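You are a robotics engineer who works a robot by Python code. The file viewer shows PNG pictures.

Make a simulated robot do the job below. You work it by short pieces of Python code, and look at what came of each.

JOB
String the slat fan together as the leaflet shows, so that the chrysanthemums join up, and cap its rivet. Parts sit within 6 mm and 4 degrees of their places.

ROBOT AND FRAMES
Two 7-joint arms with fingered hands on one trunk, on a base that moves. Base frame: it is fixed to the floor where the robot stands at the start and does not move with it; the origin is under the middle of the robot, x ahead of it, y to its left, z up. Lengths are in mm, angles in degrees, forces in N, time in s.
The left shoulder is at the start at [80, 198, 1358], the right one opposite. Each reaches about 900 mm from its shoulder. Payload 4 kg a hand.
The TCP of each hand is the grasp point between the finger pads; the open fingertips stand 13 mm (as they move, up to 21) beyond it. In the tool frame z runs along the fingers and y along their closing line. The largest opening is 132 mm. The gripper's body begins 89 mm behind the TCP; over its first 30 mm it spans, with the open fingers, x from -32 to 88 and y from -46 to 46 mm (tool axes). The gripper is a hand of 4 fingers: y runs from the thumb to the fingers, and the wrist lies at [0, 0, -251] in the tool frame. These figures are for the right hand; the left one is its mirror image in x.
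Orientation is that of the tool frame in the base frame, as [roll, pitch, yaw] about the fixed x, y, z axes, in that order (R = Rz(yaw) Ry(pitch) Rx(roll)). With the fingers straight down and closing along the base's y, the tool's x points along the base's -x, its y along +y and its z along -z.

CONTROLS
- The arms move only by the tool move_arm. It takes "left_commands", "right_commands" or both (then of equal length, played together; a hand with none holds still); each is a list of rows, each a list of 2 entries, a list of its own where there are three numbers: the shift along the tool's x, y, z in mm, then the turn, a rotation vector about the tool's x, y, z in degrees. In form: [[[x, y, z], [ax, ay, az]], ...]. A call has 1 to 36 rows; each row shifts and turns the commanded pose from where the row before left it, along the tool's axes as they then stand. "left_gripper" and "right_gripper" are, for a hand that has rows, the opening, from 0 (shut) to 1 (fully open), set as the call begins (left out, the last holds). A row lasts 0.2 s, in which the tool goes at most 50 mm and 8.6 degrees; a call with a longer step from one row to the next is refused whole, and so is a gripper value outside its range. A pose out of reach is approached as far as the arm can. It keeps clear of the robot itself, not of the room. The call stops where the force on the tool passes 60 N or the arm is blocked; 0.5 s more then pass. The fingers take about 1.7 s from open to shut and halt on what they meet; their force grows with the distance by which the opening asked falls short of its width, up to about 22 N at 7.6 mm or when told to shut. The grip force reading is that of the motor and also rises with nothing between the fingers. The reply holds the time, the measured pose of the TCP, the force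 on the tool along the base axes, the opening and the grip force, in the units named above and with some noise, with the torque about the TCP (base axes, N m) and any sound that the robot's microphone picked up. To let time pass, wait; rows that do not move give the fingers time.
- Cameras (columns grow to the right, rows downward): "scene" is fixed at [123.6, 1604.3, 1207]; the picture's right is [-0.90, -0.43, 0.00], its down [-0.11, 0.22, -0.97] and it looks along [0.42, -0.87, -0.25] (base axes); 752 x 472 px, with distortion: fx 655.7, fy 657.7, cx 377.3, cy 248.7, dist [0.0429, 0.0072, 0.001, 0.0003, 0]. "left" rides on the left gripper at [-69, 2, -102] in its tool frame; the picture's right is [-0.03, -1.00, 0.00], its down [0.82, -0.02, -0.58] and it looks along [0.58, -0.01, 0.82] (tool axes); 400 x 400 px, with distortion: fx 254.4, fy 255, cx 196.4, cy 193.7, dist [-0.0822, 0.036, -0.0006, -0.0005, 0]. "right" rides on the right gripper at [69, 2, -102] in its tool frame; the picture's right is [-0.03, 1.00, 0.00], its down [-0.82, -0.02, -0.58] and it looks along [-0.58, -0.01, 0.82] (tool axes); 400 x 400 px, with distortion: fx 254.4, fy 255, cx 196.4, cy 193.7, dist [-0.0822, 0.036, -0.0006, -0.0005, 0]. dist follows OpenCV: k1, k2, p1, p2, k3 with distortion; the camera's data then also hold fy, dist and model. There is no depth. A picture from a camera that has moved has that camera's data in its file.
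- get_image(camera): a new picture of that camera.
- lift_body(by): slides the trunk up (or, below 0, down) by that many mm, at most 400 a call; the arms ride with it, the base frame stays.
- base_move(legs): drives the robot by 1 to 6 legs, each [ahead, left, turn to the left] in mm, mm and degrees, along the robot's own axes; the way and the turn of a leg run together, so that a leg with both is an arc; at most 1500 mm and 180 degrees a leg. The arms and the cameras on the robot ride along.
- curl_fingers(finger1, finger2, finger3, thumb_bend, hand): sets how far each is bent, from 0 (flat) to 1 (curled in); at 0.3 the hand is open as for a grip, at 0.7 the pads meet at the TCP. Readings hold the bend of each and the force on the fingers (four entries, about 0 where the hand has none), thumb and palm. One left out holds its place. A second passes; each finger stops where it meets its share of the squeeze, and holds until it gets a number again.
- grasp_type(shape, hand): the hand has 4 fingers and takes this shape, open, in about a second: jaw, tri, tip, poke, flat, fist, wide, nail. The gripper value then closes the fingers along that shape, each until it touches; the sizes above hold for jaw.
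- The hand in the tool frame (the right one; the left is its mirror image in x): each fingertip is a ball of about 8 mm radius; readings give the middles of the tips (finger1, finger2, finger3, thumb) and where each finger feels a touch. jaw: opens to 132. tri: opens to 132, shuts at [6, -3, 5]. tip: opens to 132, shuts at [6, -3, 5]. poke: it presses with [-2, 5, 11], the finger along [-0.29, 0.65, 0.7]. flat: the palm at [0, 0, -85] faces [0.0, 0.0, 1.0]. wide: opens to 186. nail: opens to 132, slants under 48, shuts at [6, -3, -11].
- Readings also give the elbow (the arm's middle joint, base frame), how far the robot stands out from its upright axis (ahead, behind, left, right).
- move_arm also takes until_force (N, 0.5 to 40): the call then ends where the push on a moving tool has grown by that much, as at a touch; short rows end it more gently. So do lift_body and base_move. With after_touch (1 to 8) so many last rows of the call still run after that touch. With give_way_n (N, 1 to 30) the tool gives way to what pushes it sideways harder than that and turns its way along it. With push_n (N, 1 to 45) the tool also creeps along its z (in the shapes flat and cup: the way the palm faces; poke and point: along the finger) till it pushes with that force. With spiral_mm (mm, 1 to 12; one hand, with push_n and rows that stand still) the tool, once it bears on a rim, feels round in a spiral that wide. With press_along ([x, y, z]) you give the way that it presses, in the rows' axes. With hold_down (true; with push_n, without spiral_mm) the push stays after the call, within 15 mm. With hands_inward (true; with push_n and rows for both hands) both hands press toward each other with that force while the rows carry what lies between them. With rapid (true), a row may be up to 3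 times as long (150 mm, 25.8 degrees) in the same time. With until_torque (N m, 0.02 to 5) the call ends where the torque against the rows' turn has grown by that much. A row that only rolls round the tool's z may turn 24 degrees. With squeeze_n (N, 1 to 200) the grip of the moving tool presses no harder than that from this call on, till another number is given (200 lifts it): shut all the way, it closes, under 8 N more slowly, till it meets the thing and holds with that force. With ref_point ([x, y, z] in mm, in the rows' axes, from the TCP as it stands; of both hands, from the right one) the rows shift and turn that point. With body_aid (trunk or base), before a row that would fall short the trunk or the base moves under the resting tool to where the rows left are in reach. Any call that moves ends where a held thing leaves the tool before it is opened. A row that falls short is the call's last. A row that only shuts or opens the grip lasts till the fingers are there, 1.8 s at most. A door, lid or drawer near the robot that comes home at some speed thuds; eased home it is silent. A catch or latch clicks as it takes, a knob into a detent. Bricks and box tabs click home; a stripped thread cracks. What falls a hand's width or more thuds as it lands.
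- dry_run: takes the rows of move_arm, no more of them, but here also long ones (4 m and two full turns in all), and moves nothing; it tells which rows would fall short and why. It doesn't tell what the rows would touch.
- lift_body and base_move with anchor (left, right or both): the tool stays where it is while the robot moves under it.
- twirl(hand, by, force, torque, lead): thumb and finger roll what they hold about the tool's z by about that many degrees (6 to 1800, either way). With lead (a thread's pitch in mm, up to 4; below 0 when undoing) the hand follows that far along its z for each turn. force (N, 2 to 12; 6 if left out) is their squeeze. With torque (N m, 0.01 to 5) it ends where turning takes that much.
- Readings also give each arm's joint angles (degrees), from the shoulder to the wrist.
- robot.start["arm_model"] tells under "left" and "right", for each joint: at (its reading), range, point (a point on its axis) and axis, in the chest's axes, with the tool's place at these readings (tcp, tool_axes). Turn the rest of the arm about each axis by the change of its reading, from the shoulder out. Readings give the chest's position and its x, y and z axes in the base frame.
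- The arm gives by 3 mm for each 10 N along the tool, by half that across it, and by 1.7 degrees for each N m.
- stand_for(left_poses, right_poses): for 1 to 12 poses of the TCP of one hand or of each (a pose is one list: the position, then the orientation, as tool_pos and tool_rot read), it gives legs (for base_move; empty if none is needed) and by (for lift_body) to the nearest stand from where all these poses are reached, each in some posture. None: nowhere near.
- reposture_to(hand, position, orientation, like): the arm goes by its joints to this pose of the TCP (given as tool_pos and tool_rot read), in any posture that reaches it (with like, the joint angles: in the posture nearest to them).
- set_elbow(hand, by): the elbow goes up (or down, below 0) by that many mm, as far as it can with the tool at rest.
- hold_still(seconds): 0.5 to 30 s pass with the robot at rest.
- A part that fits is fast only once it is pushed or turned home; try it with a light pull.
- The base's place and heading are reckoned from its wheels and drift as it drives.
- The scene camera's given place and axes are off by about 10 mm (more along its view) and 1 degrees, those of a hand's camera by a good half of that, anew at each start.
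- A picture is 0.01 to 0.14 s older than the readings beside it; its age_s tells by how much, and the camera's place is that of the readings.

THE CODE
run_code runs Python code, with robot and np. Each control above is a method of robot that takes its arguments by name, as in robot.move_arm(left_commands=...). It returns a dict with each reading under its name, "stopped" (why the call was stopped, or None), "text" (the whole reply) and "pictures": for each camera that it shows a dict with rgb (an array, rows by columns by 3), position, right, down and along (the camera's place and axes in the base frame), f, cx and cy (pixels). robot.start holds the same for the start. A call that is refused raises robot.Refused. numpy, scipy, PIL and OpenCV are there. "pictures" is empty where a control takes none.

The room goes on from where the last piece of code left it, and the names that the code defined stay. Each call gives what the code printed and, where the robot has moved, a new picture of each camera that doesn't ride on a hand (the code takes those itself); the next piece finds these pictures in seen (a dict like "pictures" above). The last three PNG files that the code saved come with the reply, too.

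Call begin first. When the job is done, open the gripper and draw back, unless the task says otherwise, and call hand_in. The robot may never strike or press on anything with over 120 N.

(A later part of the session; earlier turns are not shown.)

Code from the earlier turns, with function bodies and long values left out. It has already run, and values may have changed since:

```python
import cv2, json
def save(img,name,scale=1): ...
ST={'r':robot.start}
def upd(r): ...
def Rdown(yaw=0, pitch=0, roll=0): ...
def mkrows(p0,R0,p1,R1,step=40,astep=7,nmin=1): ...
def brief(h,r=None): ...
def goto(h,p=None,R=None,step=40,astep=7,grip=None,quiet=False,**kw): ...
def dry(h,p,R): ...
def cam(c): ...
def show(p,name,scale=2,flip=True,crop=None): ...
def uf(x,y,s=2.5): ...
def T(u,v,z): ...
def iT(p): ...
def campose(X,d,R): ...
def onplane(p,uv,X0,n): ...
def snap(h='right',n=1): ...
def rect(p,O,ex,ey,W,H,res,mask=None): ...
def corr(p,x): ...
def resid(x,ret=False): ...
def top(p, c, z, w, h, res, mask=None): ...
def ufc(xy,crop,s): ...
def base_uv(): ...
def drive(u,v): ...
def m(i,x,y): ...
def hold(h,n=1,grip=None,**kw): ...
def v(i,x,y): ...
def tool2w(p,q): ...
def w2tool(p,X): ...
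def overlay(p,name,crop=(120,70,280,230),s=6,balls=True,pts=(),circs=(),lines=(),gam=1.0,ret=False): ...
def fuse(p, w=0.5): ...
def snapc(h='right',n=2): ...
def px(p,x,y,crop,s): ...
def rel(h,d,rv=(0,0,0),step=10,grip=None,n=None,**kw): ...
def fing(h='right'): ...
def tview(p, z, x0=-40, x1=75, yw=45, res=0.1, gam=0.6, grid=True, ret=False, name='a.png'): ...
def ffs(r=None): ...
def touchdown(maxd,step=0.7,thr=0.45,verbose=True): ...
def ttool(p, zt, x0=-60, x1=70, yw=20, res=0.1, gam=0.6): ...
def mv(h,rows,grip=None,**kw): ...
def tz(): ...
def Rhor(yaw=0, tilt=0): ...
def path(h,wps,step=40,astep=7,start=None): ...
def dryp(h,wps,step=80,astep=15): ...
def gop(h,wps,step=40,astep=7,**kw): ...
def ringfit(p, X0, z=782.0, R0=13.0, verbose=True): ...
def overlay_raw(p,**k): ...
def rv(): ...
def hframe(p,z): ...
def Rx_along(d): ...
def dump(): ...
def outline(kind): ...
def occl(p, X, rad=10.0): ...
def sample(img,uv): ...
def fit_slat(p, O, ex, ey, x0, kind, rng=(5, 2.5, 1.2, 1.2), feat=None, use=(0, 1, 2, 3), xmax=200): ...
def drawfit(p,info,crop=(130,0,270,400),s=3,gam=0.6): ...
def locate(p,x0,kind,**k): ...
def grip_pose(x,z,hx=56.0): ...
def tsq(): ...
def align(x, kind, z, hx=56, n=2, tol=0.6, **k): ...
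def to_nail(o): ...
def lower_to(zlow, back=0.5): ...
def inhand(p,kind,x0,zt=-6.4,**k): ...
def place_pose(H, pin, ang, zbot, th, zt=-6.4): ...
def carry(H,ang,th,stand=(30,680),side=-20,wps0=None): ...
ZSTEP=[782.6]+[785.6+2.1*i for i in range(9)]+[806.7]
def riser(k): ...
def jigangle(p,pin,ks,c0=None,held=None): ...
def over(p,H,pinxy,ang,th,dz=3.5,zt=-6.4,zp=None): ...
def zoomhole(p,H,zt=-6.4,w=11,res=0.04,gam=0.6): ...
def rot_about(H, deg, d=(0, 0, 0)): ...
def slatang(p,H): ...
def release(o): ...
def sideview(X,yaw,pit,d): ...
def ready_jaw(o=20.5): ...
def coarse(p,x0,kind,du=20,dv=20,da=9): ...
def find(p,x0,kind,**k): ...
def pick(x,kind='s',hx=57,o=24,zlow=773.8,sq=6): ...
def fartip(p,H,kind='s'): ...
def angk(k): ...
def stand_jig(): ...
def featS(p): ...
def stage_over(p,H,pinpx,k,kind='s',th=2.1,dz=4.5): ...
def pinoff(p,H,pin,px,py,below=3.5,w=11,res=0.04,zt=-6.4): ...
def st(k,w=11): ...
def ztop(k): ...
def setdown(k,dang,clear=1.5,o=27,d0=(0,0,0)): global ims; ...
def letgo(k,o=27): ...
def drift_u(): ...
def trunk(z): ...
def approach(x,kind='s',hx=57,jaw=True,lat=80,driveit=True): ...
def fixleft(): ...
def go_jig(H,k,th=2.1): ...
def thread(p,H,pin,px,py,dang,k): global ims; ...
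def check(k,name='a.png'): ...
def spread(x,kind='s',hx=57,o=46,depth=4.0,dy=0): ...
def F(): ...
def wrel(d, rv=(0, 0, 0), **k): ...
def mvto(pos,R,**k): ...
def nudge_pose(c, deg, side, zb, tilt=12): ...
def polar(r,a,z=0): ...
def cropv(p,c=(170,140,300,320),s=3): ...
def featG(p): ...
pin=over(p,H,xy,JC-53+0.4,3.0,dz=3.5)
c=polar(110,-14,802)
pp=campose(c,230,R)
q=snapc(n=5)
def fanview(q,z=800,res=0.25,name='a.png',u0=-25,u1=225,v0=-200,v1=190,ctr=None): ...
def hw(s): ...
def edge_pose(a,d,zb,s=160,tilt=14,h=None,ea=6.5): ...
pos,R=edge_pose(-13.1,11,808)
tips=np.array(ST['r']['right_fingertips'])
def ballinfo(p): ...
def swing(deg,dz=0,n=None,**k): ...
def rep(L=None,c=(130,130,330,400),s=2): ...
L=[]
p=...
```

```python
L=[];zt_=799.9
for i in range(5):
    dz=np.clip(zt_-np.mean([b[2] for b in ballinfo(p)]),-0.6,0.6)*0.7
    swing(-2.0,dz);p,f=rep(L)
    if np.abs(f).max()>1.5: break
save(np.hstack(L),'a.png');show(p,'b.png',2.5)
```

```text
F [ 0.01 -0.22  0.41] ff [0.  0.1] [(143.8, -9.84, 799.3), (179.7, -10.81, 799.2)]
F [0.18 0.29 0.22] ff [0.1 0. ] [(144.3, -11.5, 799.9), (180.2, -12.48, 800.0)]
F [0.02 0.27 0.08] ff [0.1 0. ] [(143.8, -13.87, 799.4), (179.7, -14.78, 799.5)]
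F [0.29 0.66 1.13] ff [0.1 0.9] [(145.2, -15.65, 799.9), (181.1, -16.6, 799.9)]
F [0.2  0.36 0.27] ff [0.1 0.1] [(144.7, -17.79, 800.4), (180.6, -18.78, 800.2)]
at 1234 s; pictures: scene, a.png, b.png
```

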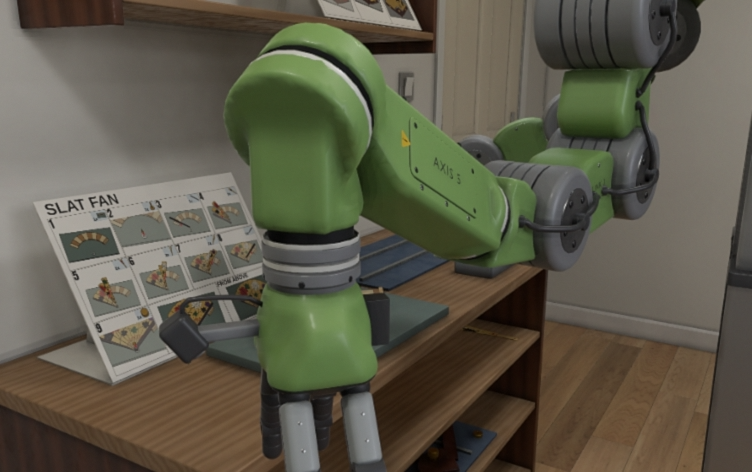

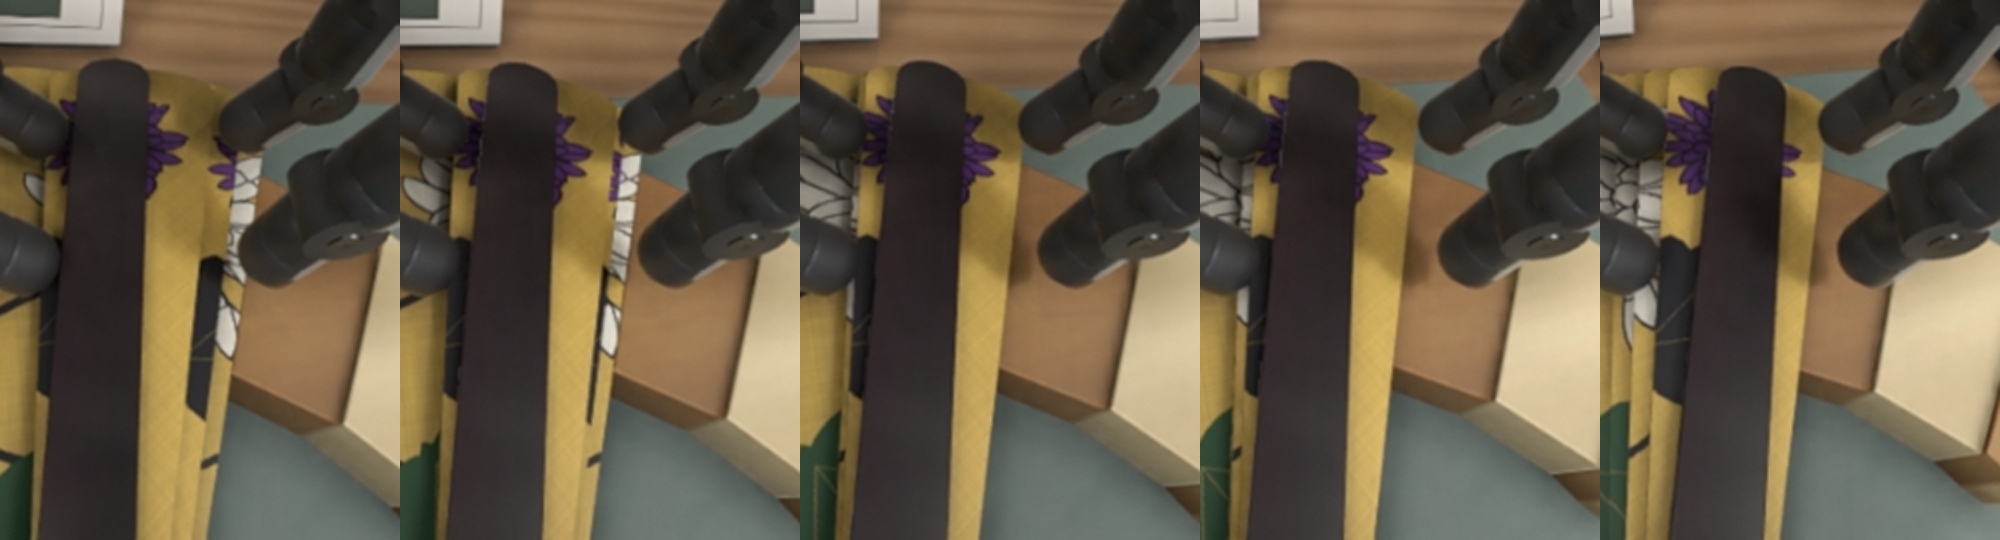

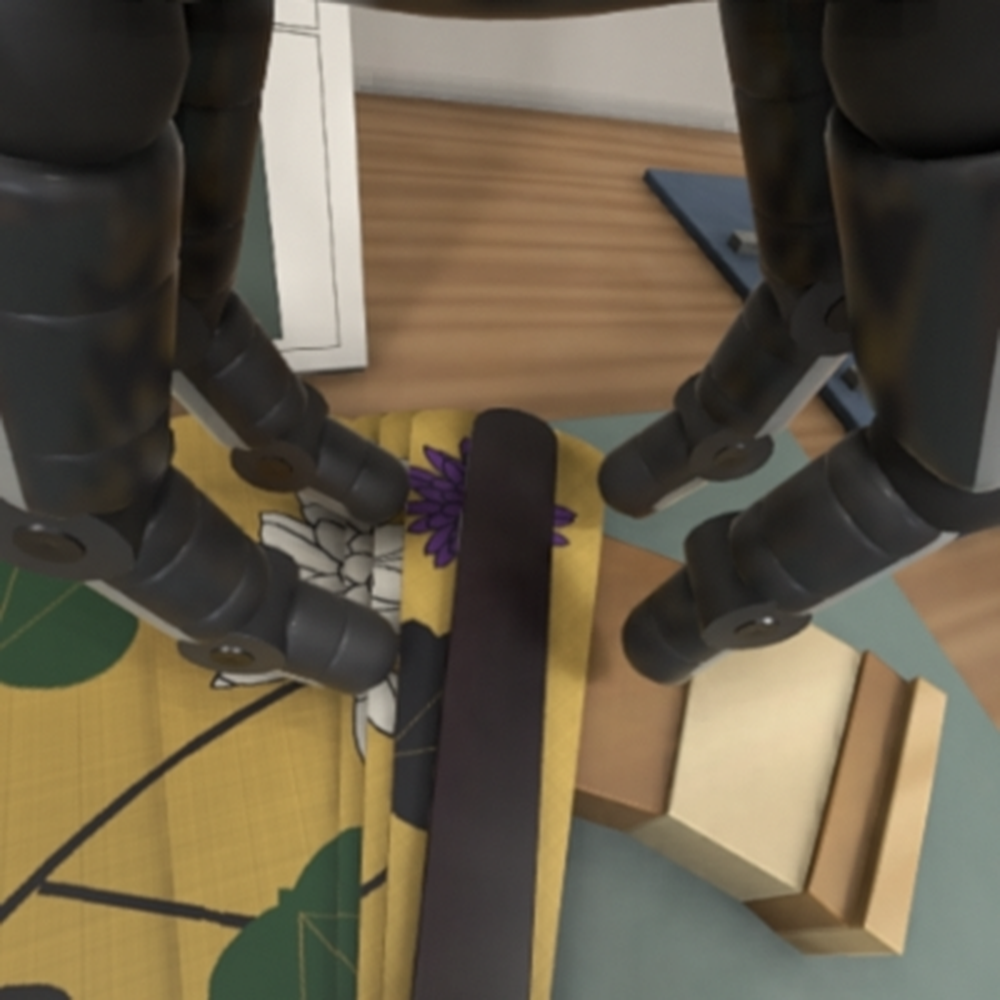

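```python
L=[];zt_=799.6
for i in range(4):
    dz=np.clip(zt_-np.mean([b[2] for b in ballinfo(p)]),-0.6,0.6)*0.7
    swing(-1.8,dz,n=3);p,f=rep(L,c=(120,130,330,400))
    if np.abs(f).max()>2: break
save(np.hstack(L),'a.png');show(p,'b.png',2.5)
```

```text
F [0.14 0.25 1.8 ] ff [0.2 1.9] [(144.7, -19.86, 800.2), (180.6, -20.74, 800.2)]
F [-0.01  0.44  2.57] ff [0.1 3. ] [(146.5, -20.78, 801.0), (182.4, -21.82, 800.9)]
at 1240 s; pictures: scene, a.png, b.png
```

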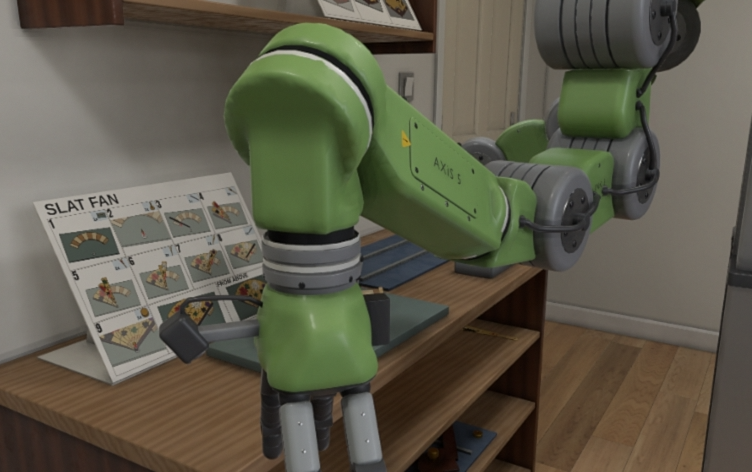

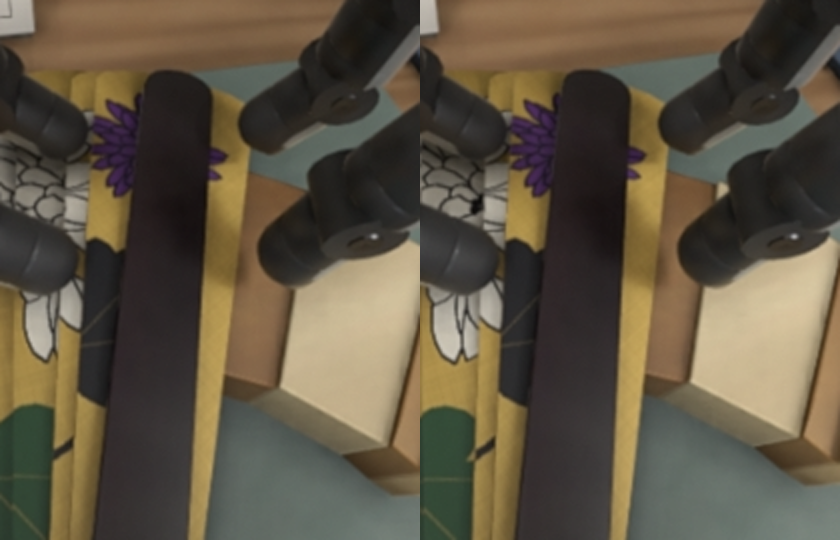

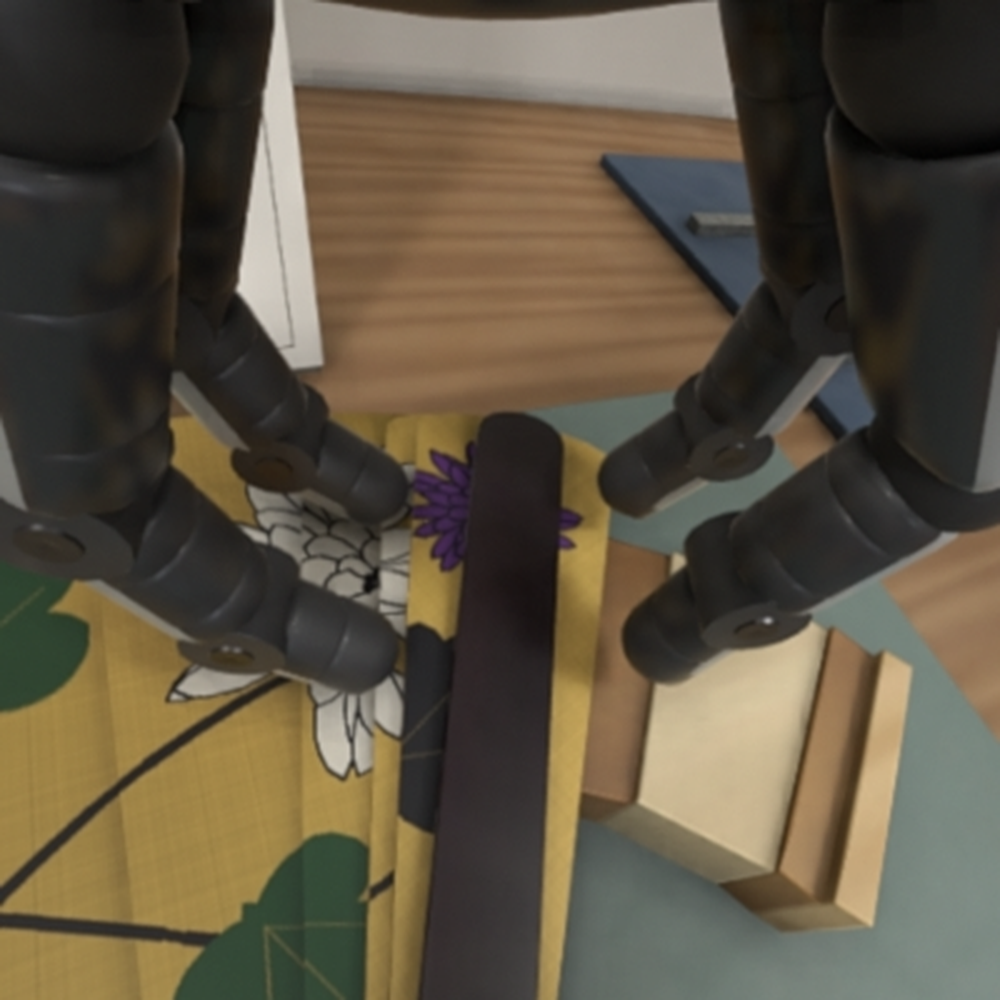

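```python
L=[]
for i in range(4):
    dz=0.5 if f[2]>1.8 else (0.2 if f[2]>1.0 else (-0.3 if f[2]<0.3 else 0))
    swing(-1.5,dz,n=3);p,f=rep(L,c=(120,130,330,400))
    if np.abs(f[:2]).max()>1.5 or f[2]>4: break
save(np.hstack(L),'a.png');show(p,'b.png',2.5)
```

```text
F [0.39 0.29 1.5 ] ff [0.  0.2] [(145.3, -22.66, 801.3), (181.2, -23.64, 801.2)]
F [ 0.44 -0.3   0.61] ff [0. 0.] [(145.9, -24.28, 800.1), (181.8, -25.29, 800.0)]
F [0.47 0.17 0.91] ff [0.  0.7] [(143.4, -25.37, 800.9), (179.3, -26.46, 800.9)]
F [-0.2   0.57  1.38] ff [0.  2.6] [(145.3, -26.71, 800.7), (181.2, -27.79, 800.6)]
at 1249 s; pictures: scene, a.png, b.png
```

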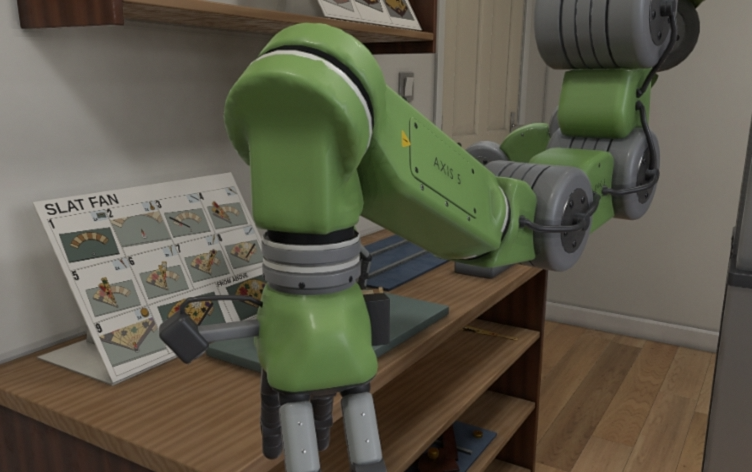

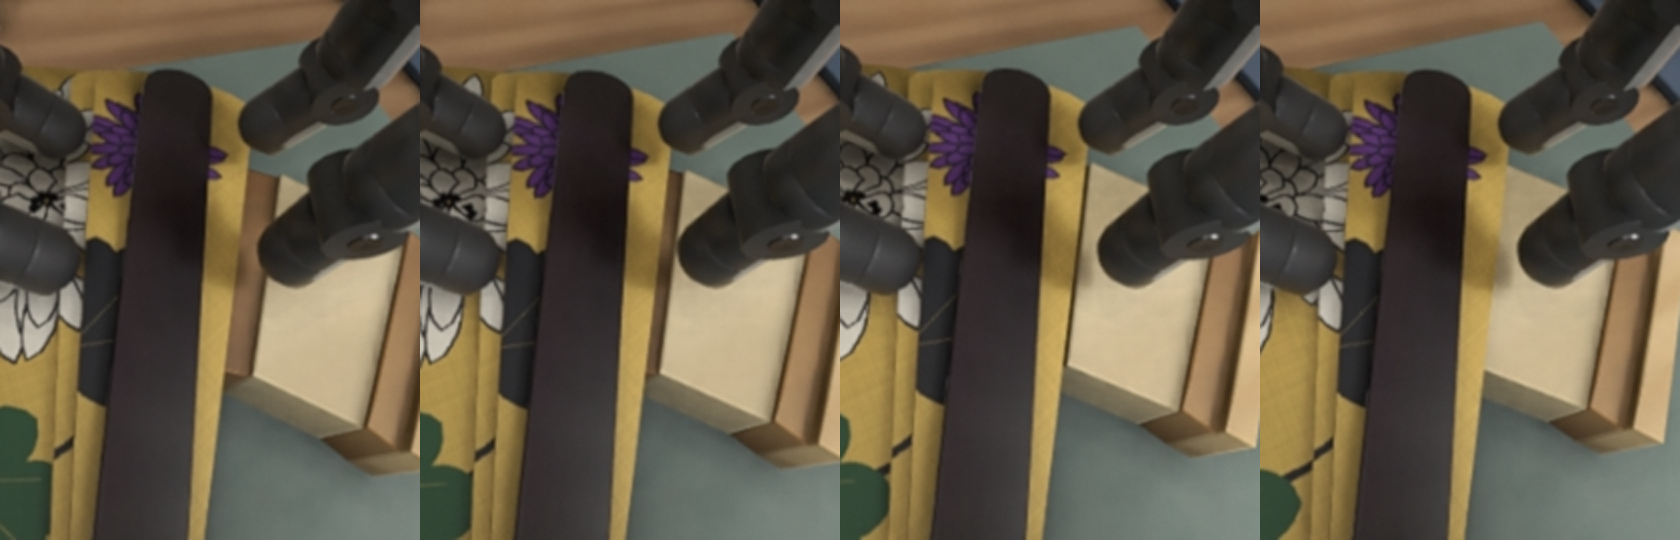

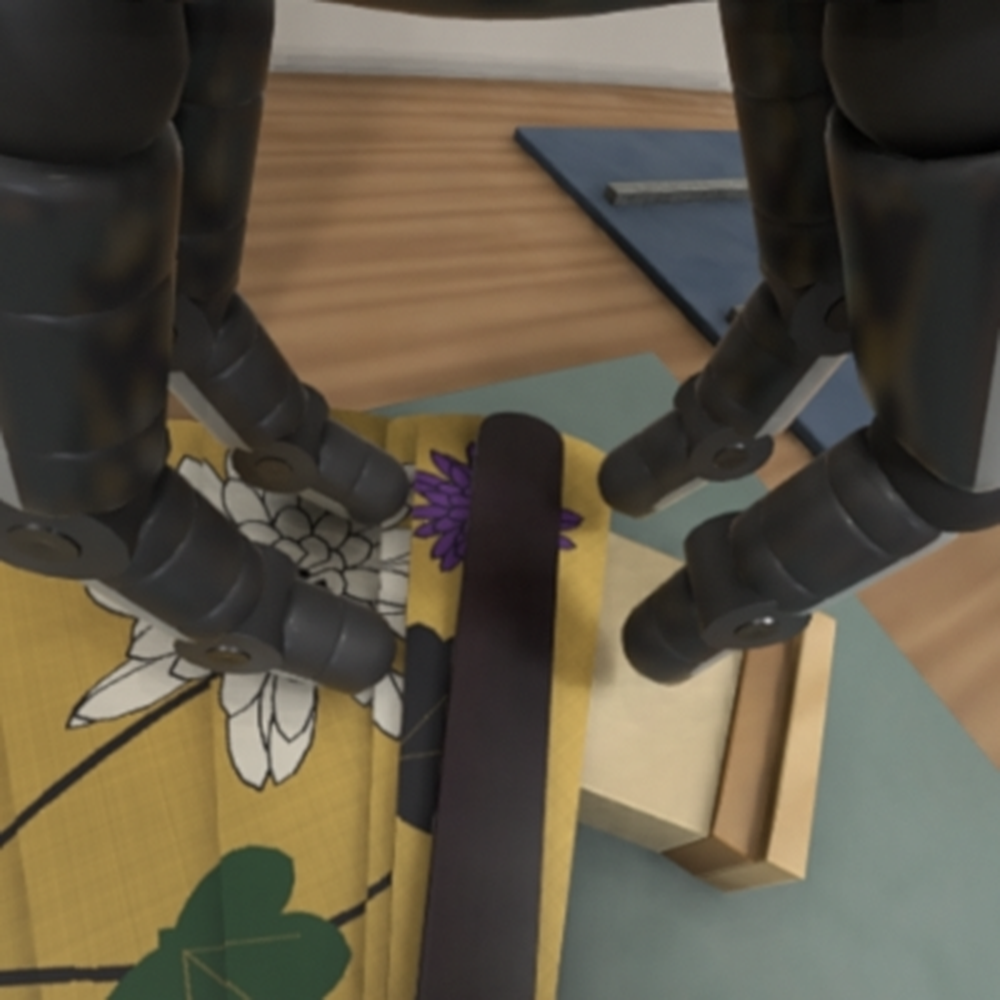

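```python
L=[]
for i in range(3):
    dz=0.4 if f[2]>1.8 else (0.1 if f[2]>1.0 else (-0.3 if f[2]<0.3 else 0))
    swing(-0.55,dz,n=1);p,f=rep(L,c=(80,130,260,400),s=3)
    if np.hypot(*f[:2])>1.2 or f[2]>3.5: break
save(np.hstack(L),'a.png')
```

```text
F [0.39 0.54 1.97] ff [0.  1.2] [(145.0, -27.6, 800.0), (180.8, -28.62, 799.9)]
F [0.41 0.61 0.46] ff [0.1 0.2] [(145.2, -27.98, 801.1), (181.1, -29.02, 801.0)]
F [0.56 1.21 0.33] ff [0.1 2.2] [(145.6, -28.6, 801.1), (181.5, -29.6, 801.1)]
at 1255 s; pictures: scene, a.png
```

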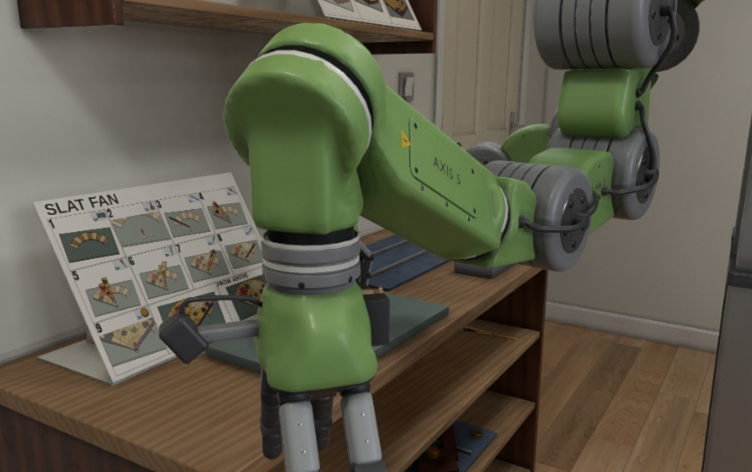

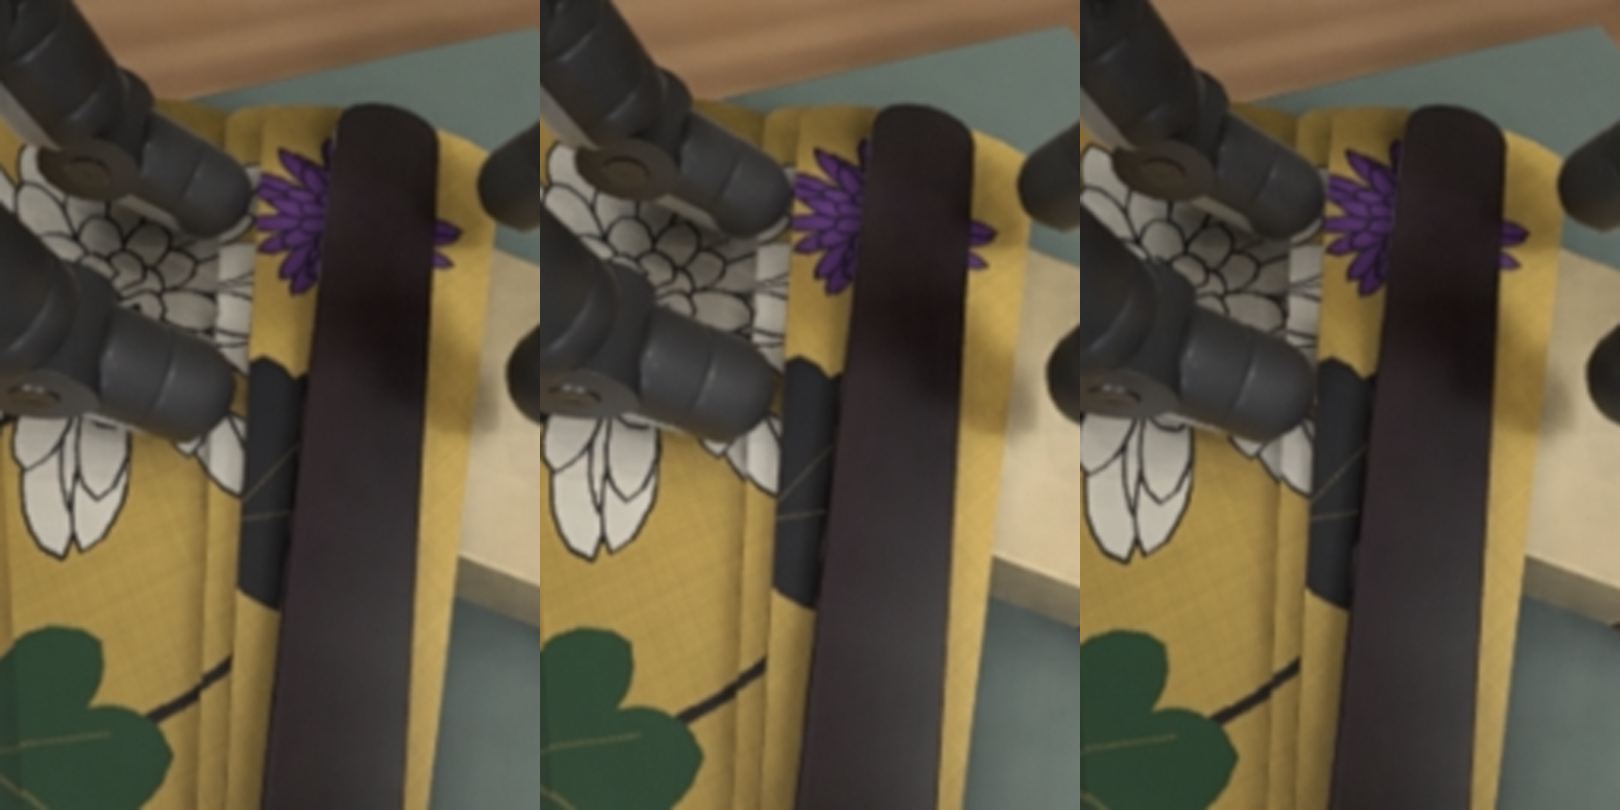

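```python
swing(0.5,2.2,n=2);p,f=rep();L=[]
zt_=802.5
for i in range(6):
    zb=np.mean([b[2] for b in ballinfo(p)])
    dz=0.5 if f[2]>1.8 else (0.2 if f[2]>1.0 else (-0.3 if (f[2]<0.3 and zb>zt_) else 0))
    swing(-1.8,dz,n=3);p,f=rep(L,c=(120,130,300,400),s=1.7)
    if np.abs(f[:2]).max()>1.5 or f[2]>4: break
save(np.hstack(L),'a.png');show(p,'b.png',2.5)
```

```text
F [ 2.12  1.31 -0.2 ] ff [0. 0.] [(144.4, -28.69, 802.8), (180.3, -29.69, 802.7)]
F [-0.32 -0.14  0.06] ff [0.  0.6] [(143.9, -29.98, 802.2), (179.8, -30.98, 802.2)]
F [0.19 0.54 0.88] ff [0.2 1.1] [(144.6, -31.79, 802.2), (180.5, -32.79, 802.2)]
F [ 0.33 -0.21  0.52] ff [0.1 1.2] [(145.1, -33.88, 802.4), (181.0, -34.81, 802.4)]
F [ 0.17  0.07 -0.57] ff [0.1 0. ] [(143.6, -36.02, 802.9), (179.5, -36.97, 802.8)]
F [ 0.07 -0.26  0.54] ff [0.7 0.4] [(144.1, -37.67, 803.3), (180.0, -38.59, 803.2)]
F [-0.4  -0.44  0.09] ff [0.1 0.1] [(142.9, -39.28, 803.1), (178.8, -40.29, 803.1)]
at 1273 s; pictures: scene, a.png, b.png
```

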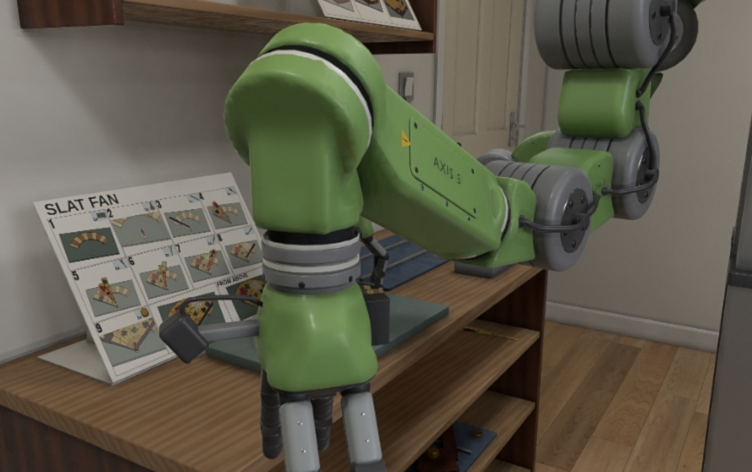

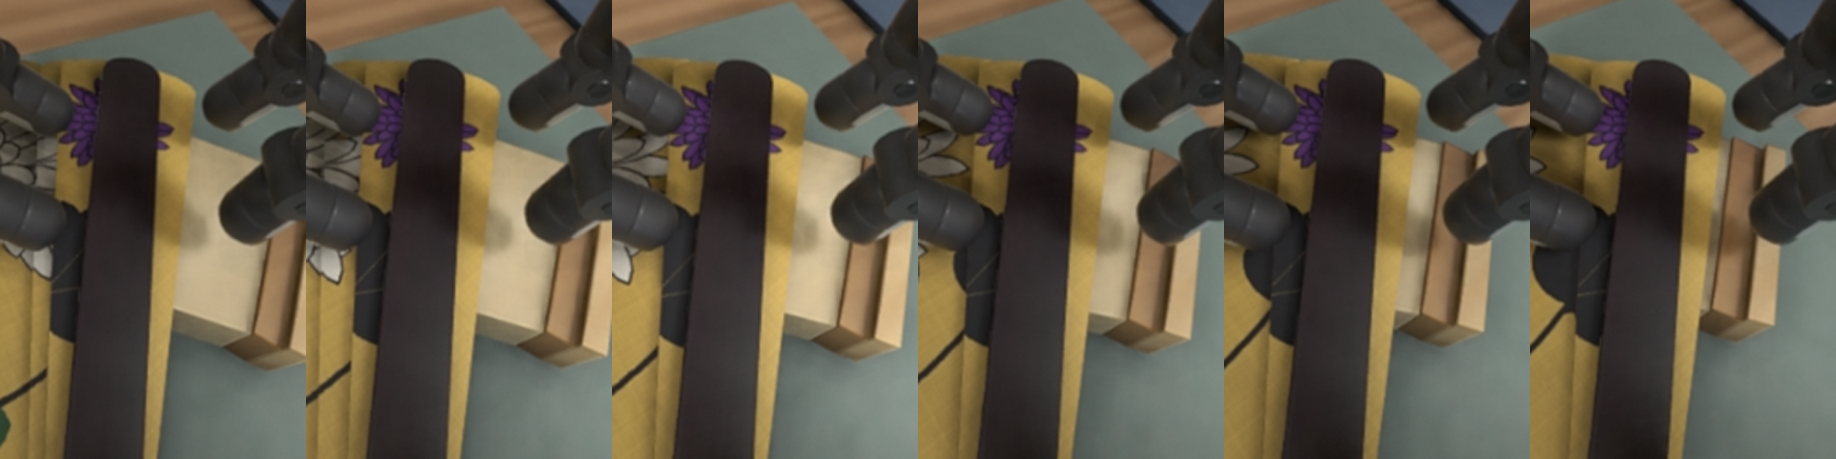

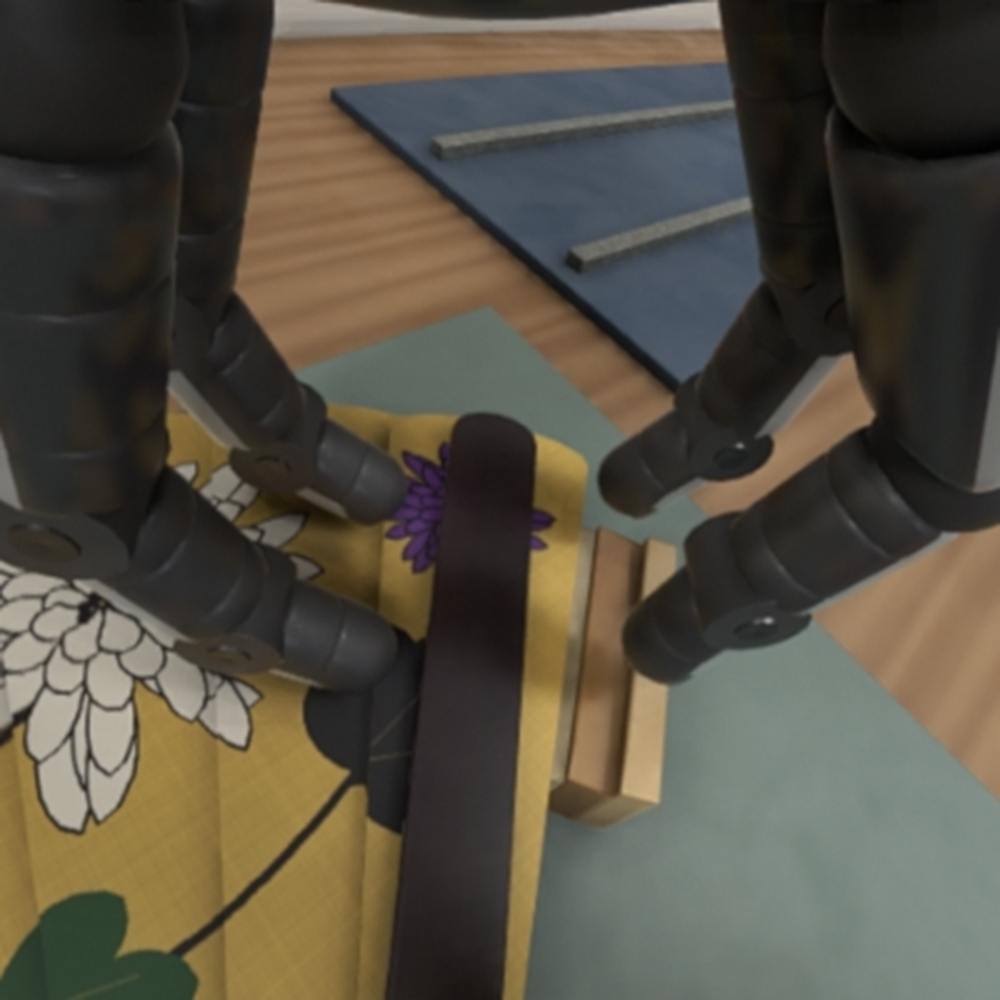

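```python
L=[]
for i in range(3):
    dz=0.3 if f[2]>1.8 else (-0.3 if f[2]<0.3 else 0)
    swing(-0.5,dz,n=1);p,f=rep(L,c=(110,150,290,380),s=3)
    if np.hypot(*f[:2])>1.0 or f[2]>3: break
save(np.hstack(L),'a.png')
```

```text
F [0.46 0.53 0.37] ff [0.  0.5] [(142.7, -39.31, 802.3), (178.6, -40.42, 802.3)]
F [0.09 0.05 0.6 ] ff [0.  0.3] [(144.9, -40.26, 802.6), (180.8, -41.26, 802.6)]
F [0.04 0.11 0.06] ff [0.5 0.1] [(144.0, -41.0, 802.5), (179.9, -41.95, 802.5)]
at 1279 s; pictures: scene, a.png
```

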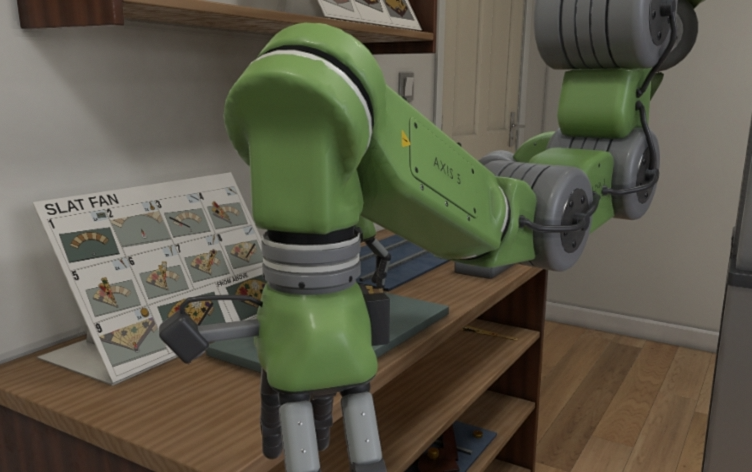

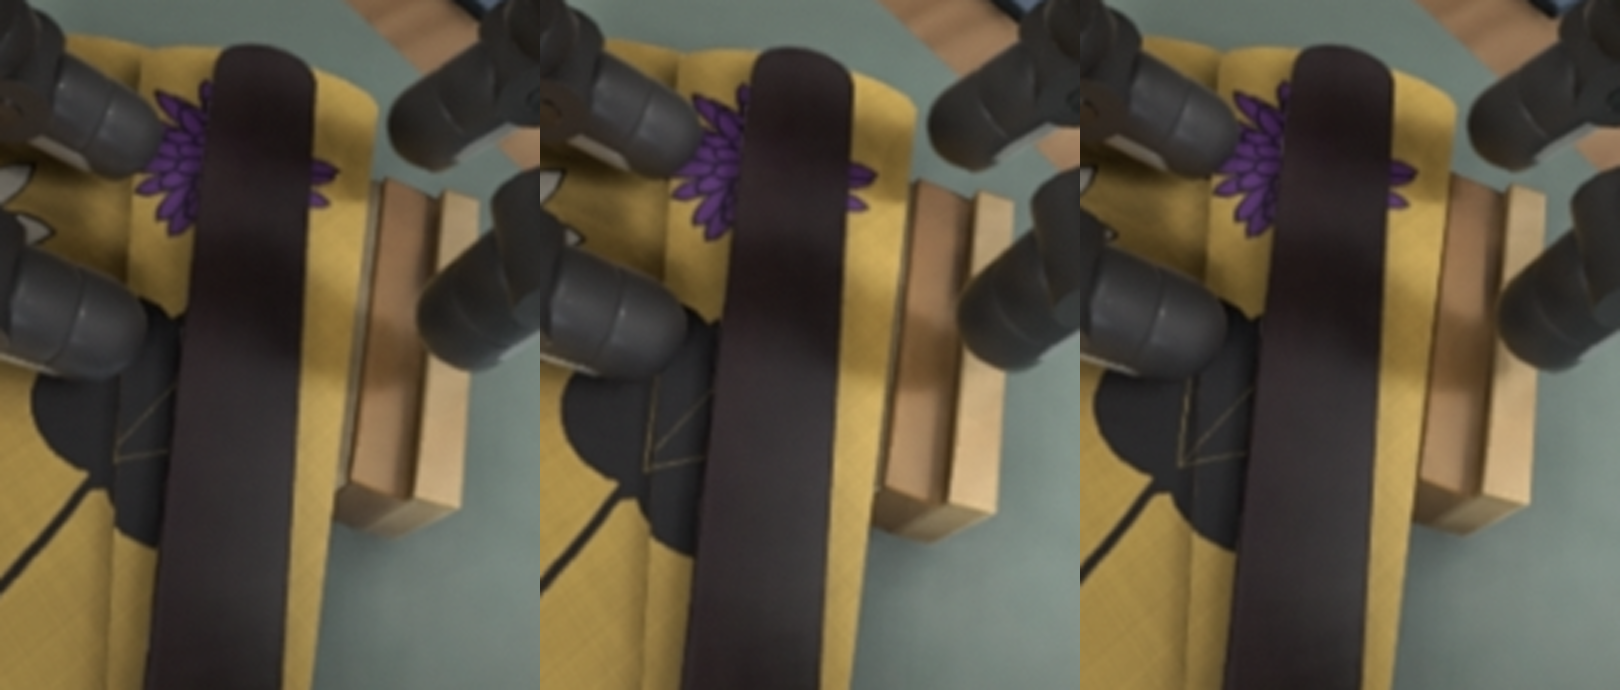

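```python
swing(0.4,2.6,n=2);p,f=rep();L=[]
zt_=805.0
for i in range(5):
    zb=np.mean([b[2] for b in ballinfo(p)])
    dz=0.5 if f[2]>1.5 else (0.2 if f[2]>0.9 else (-0.3 if (f[2]<0.3 and zb>zt_) else 0))
    swing(-1.8,dz,n=3);p,f=rep(L,c=(120,130,300,400),s=2)
    if np.abs(f[:2]).max()>1.5 or f[2]>4: break
save(np.hstack(L),'a.png');show(p,'b.png',2.5)
```

```text
F [0.09 0.06 0.  ] ff [0.1 0. ] [(144.8, -40.12, 805.2), (180.7, -41.15, 805.3)]
F [1.45 1.53 1.14] ff [0.  3.2] [(144.7, -41.82, 805.3), (180.6, -42.81, 805.1)]
at 1284 s; pictures: scene, a.png, b.png
```

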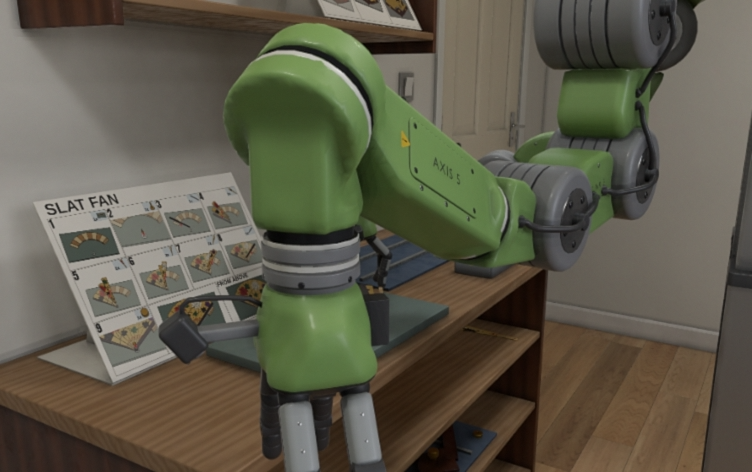

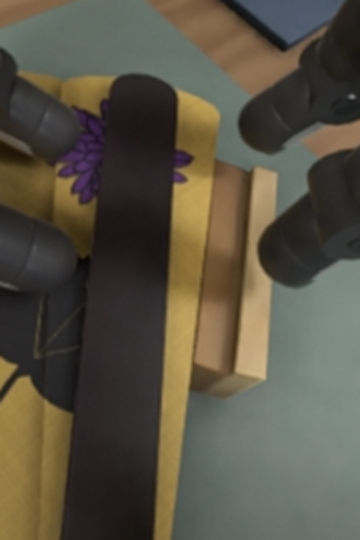

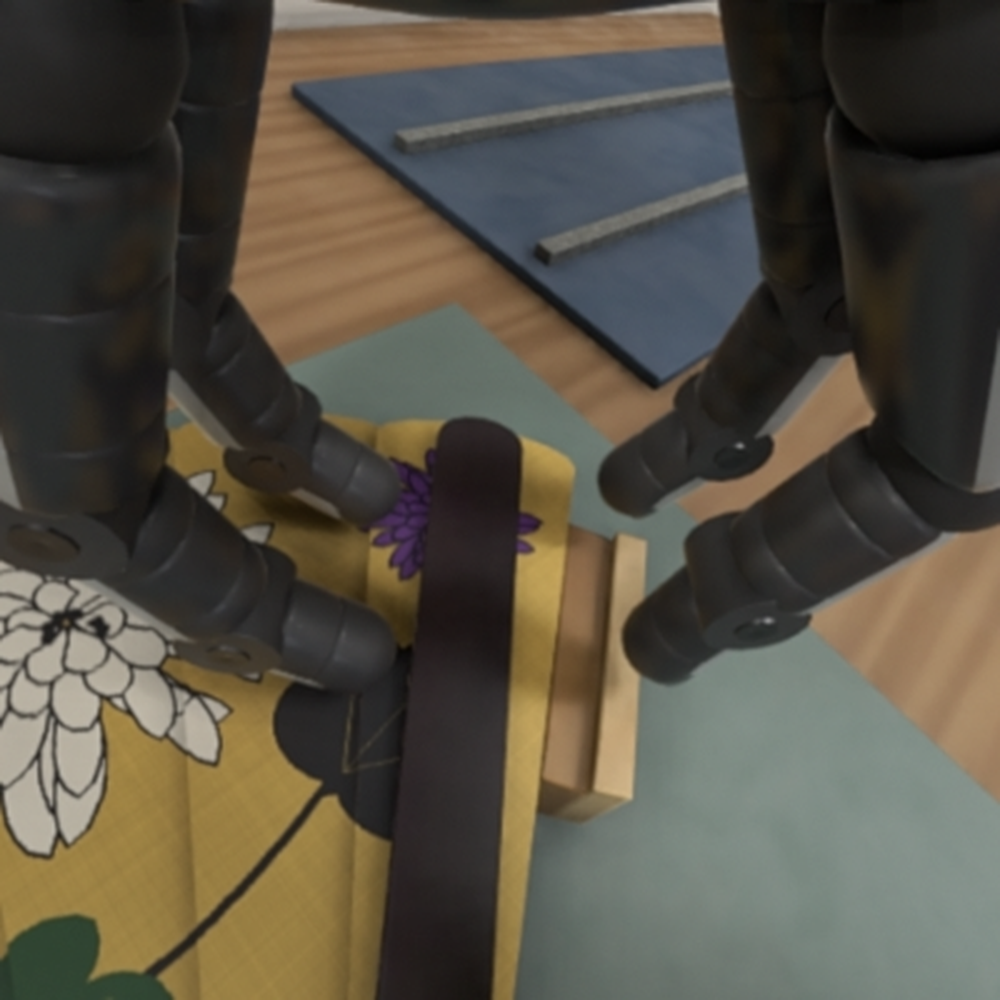

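```python
swing(1.2,0,n=2);p,f=rep();swing(0.0,1.3,n=1);p,f=rep();L=[]
for i in range(2):
    swing(-1.3,0,n=2);p,f=rep(L,c=(120,130,300,400),s=2)
    if np.hypot(*f[:2])>1.2 or f[2]>3: break
save(np.hstack(L),'a.png');show(p,'b.png',2.5)
```

```text
F [-0.04  0.02 -0.05] ff [0.1 0. ] [(144.3, -41.11, 804.8), (180.2, -42.04, 804.6)]
F [-0.12 -0.19  0.19] ff [0. 0.] [(144.2, -40.62, 806.6), (180.1, -41.65, 806.5)]
F [-0.37  0.27 -0.01] ff [0.1 0.2] [(143.5, -42.05, 804.9), (179.3, -43.06, 804.7)]
F [-0.18  0.07  0.01] ff [0. 0.] [(144.2, -43.71, 805.5), (180.1, -44.65, 805.3)]
at 1292 s; pictures: scene, a.png, b.png
```

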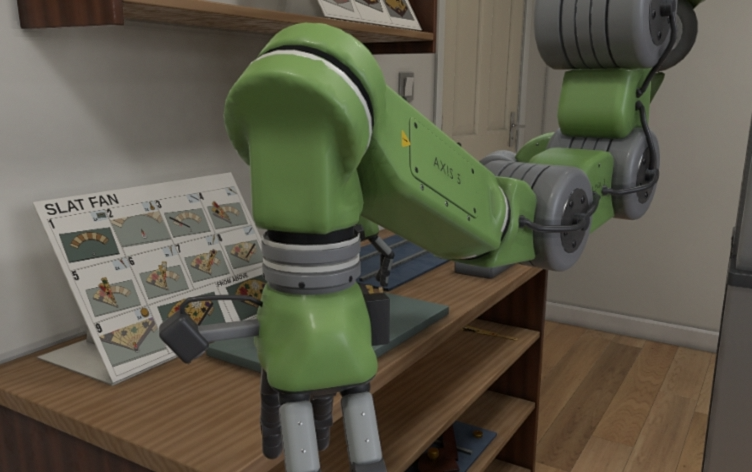

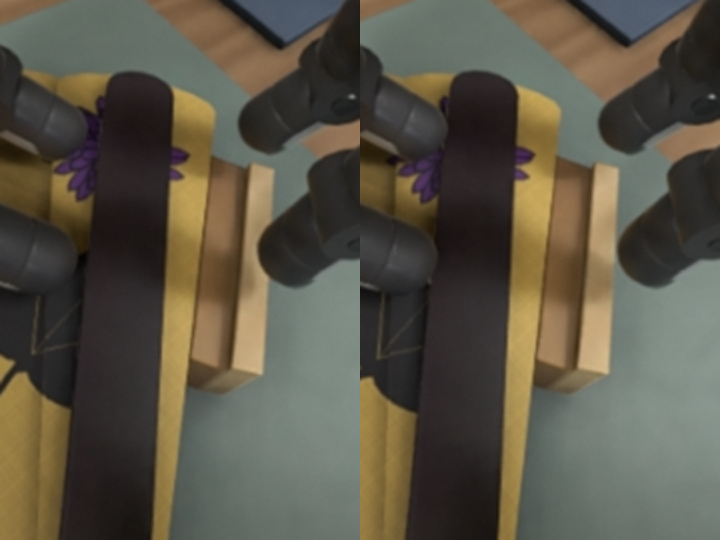

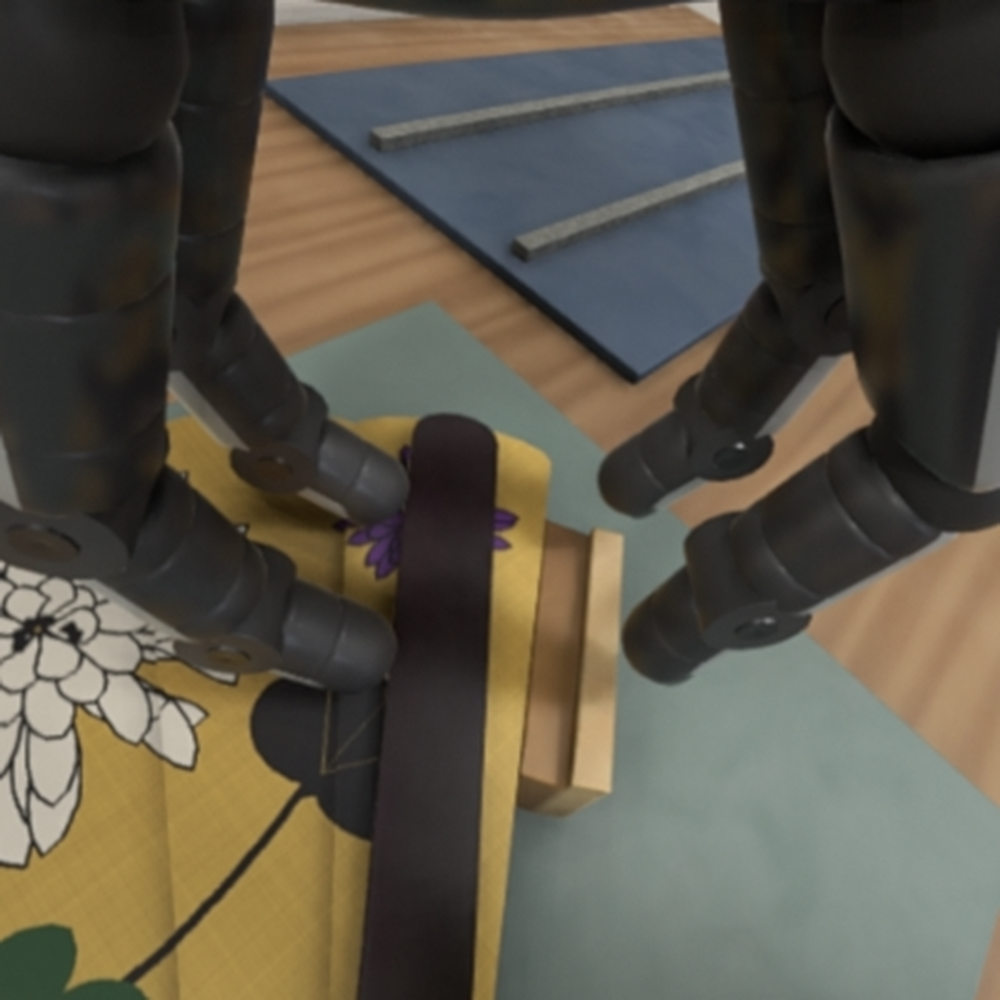

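```python
L=[];zt_=805.0
for i in range(5):
    zb=np.mean([b[2] for b in ballinfo(p)])
    dz=0.4 if f[2]>1.5 else (0.2 if f[2]>0.9 else (-0.3 if (f[2]<0.3 and zb>zt_) else 0))
    swing(-1.4,dz,n=2);p,f=rep(L,c=(110,130,290,400),s=2)
    if np.hypot(*f[:2])>1.2 or f[2]>3: break
save(np.hstack(L),'a.png');show(p,'b.png',2.5)
```

```text
F [-0.2   0.02  0.32] ff [0.  0.1] [(144.4, -44.83, 805.8), (180.3, -45.87, 805.8)]
F [-0.04 -0.25  0.27] ff [0.  1.1] [(144.1, -46.17, 806.2), (180.0, -47.19, 806.2)]
F [0.71 0.03 1.78] ff [0.5 0. ] [(142.9, -47.77, 805.0), (178.8, -48.78, 805.0)]
F [0.99 1.01 2.04] ff [0.3 0.1] [(144.7, -48.84, 805.4), (180.6, -49.87, 805.4)]
at 1302 s; pictures: scene, a.png, b.png
```

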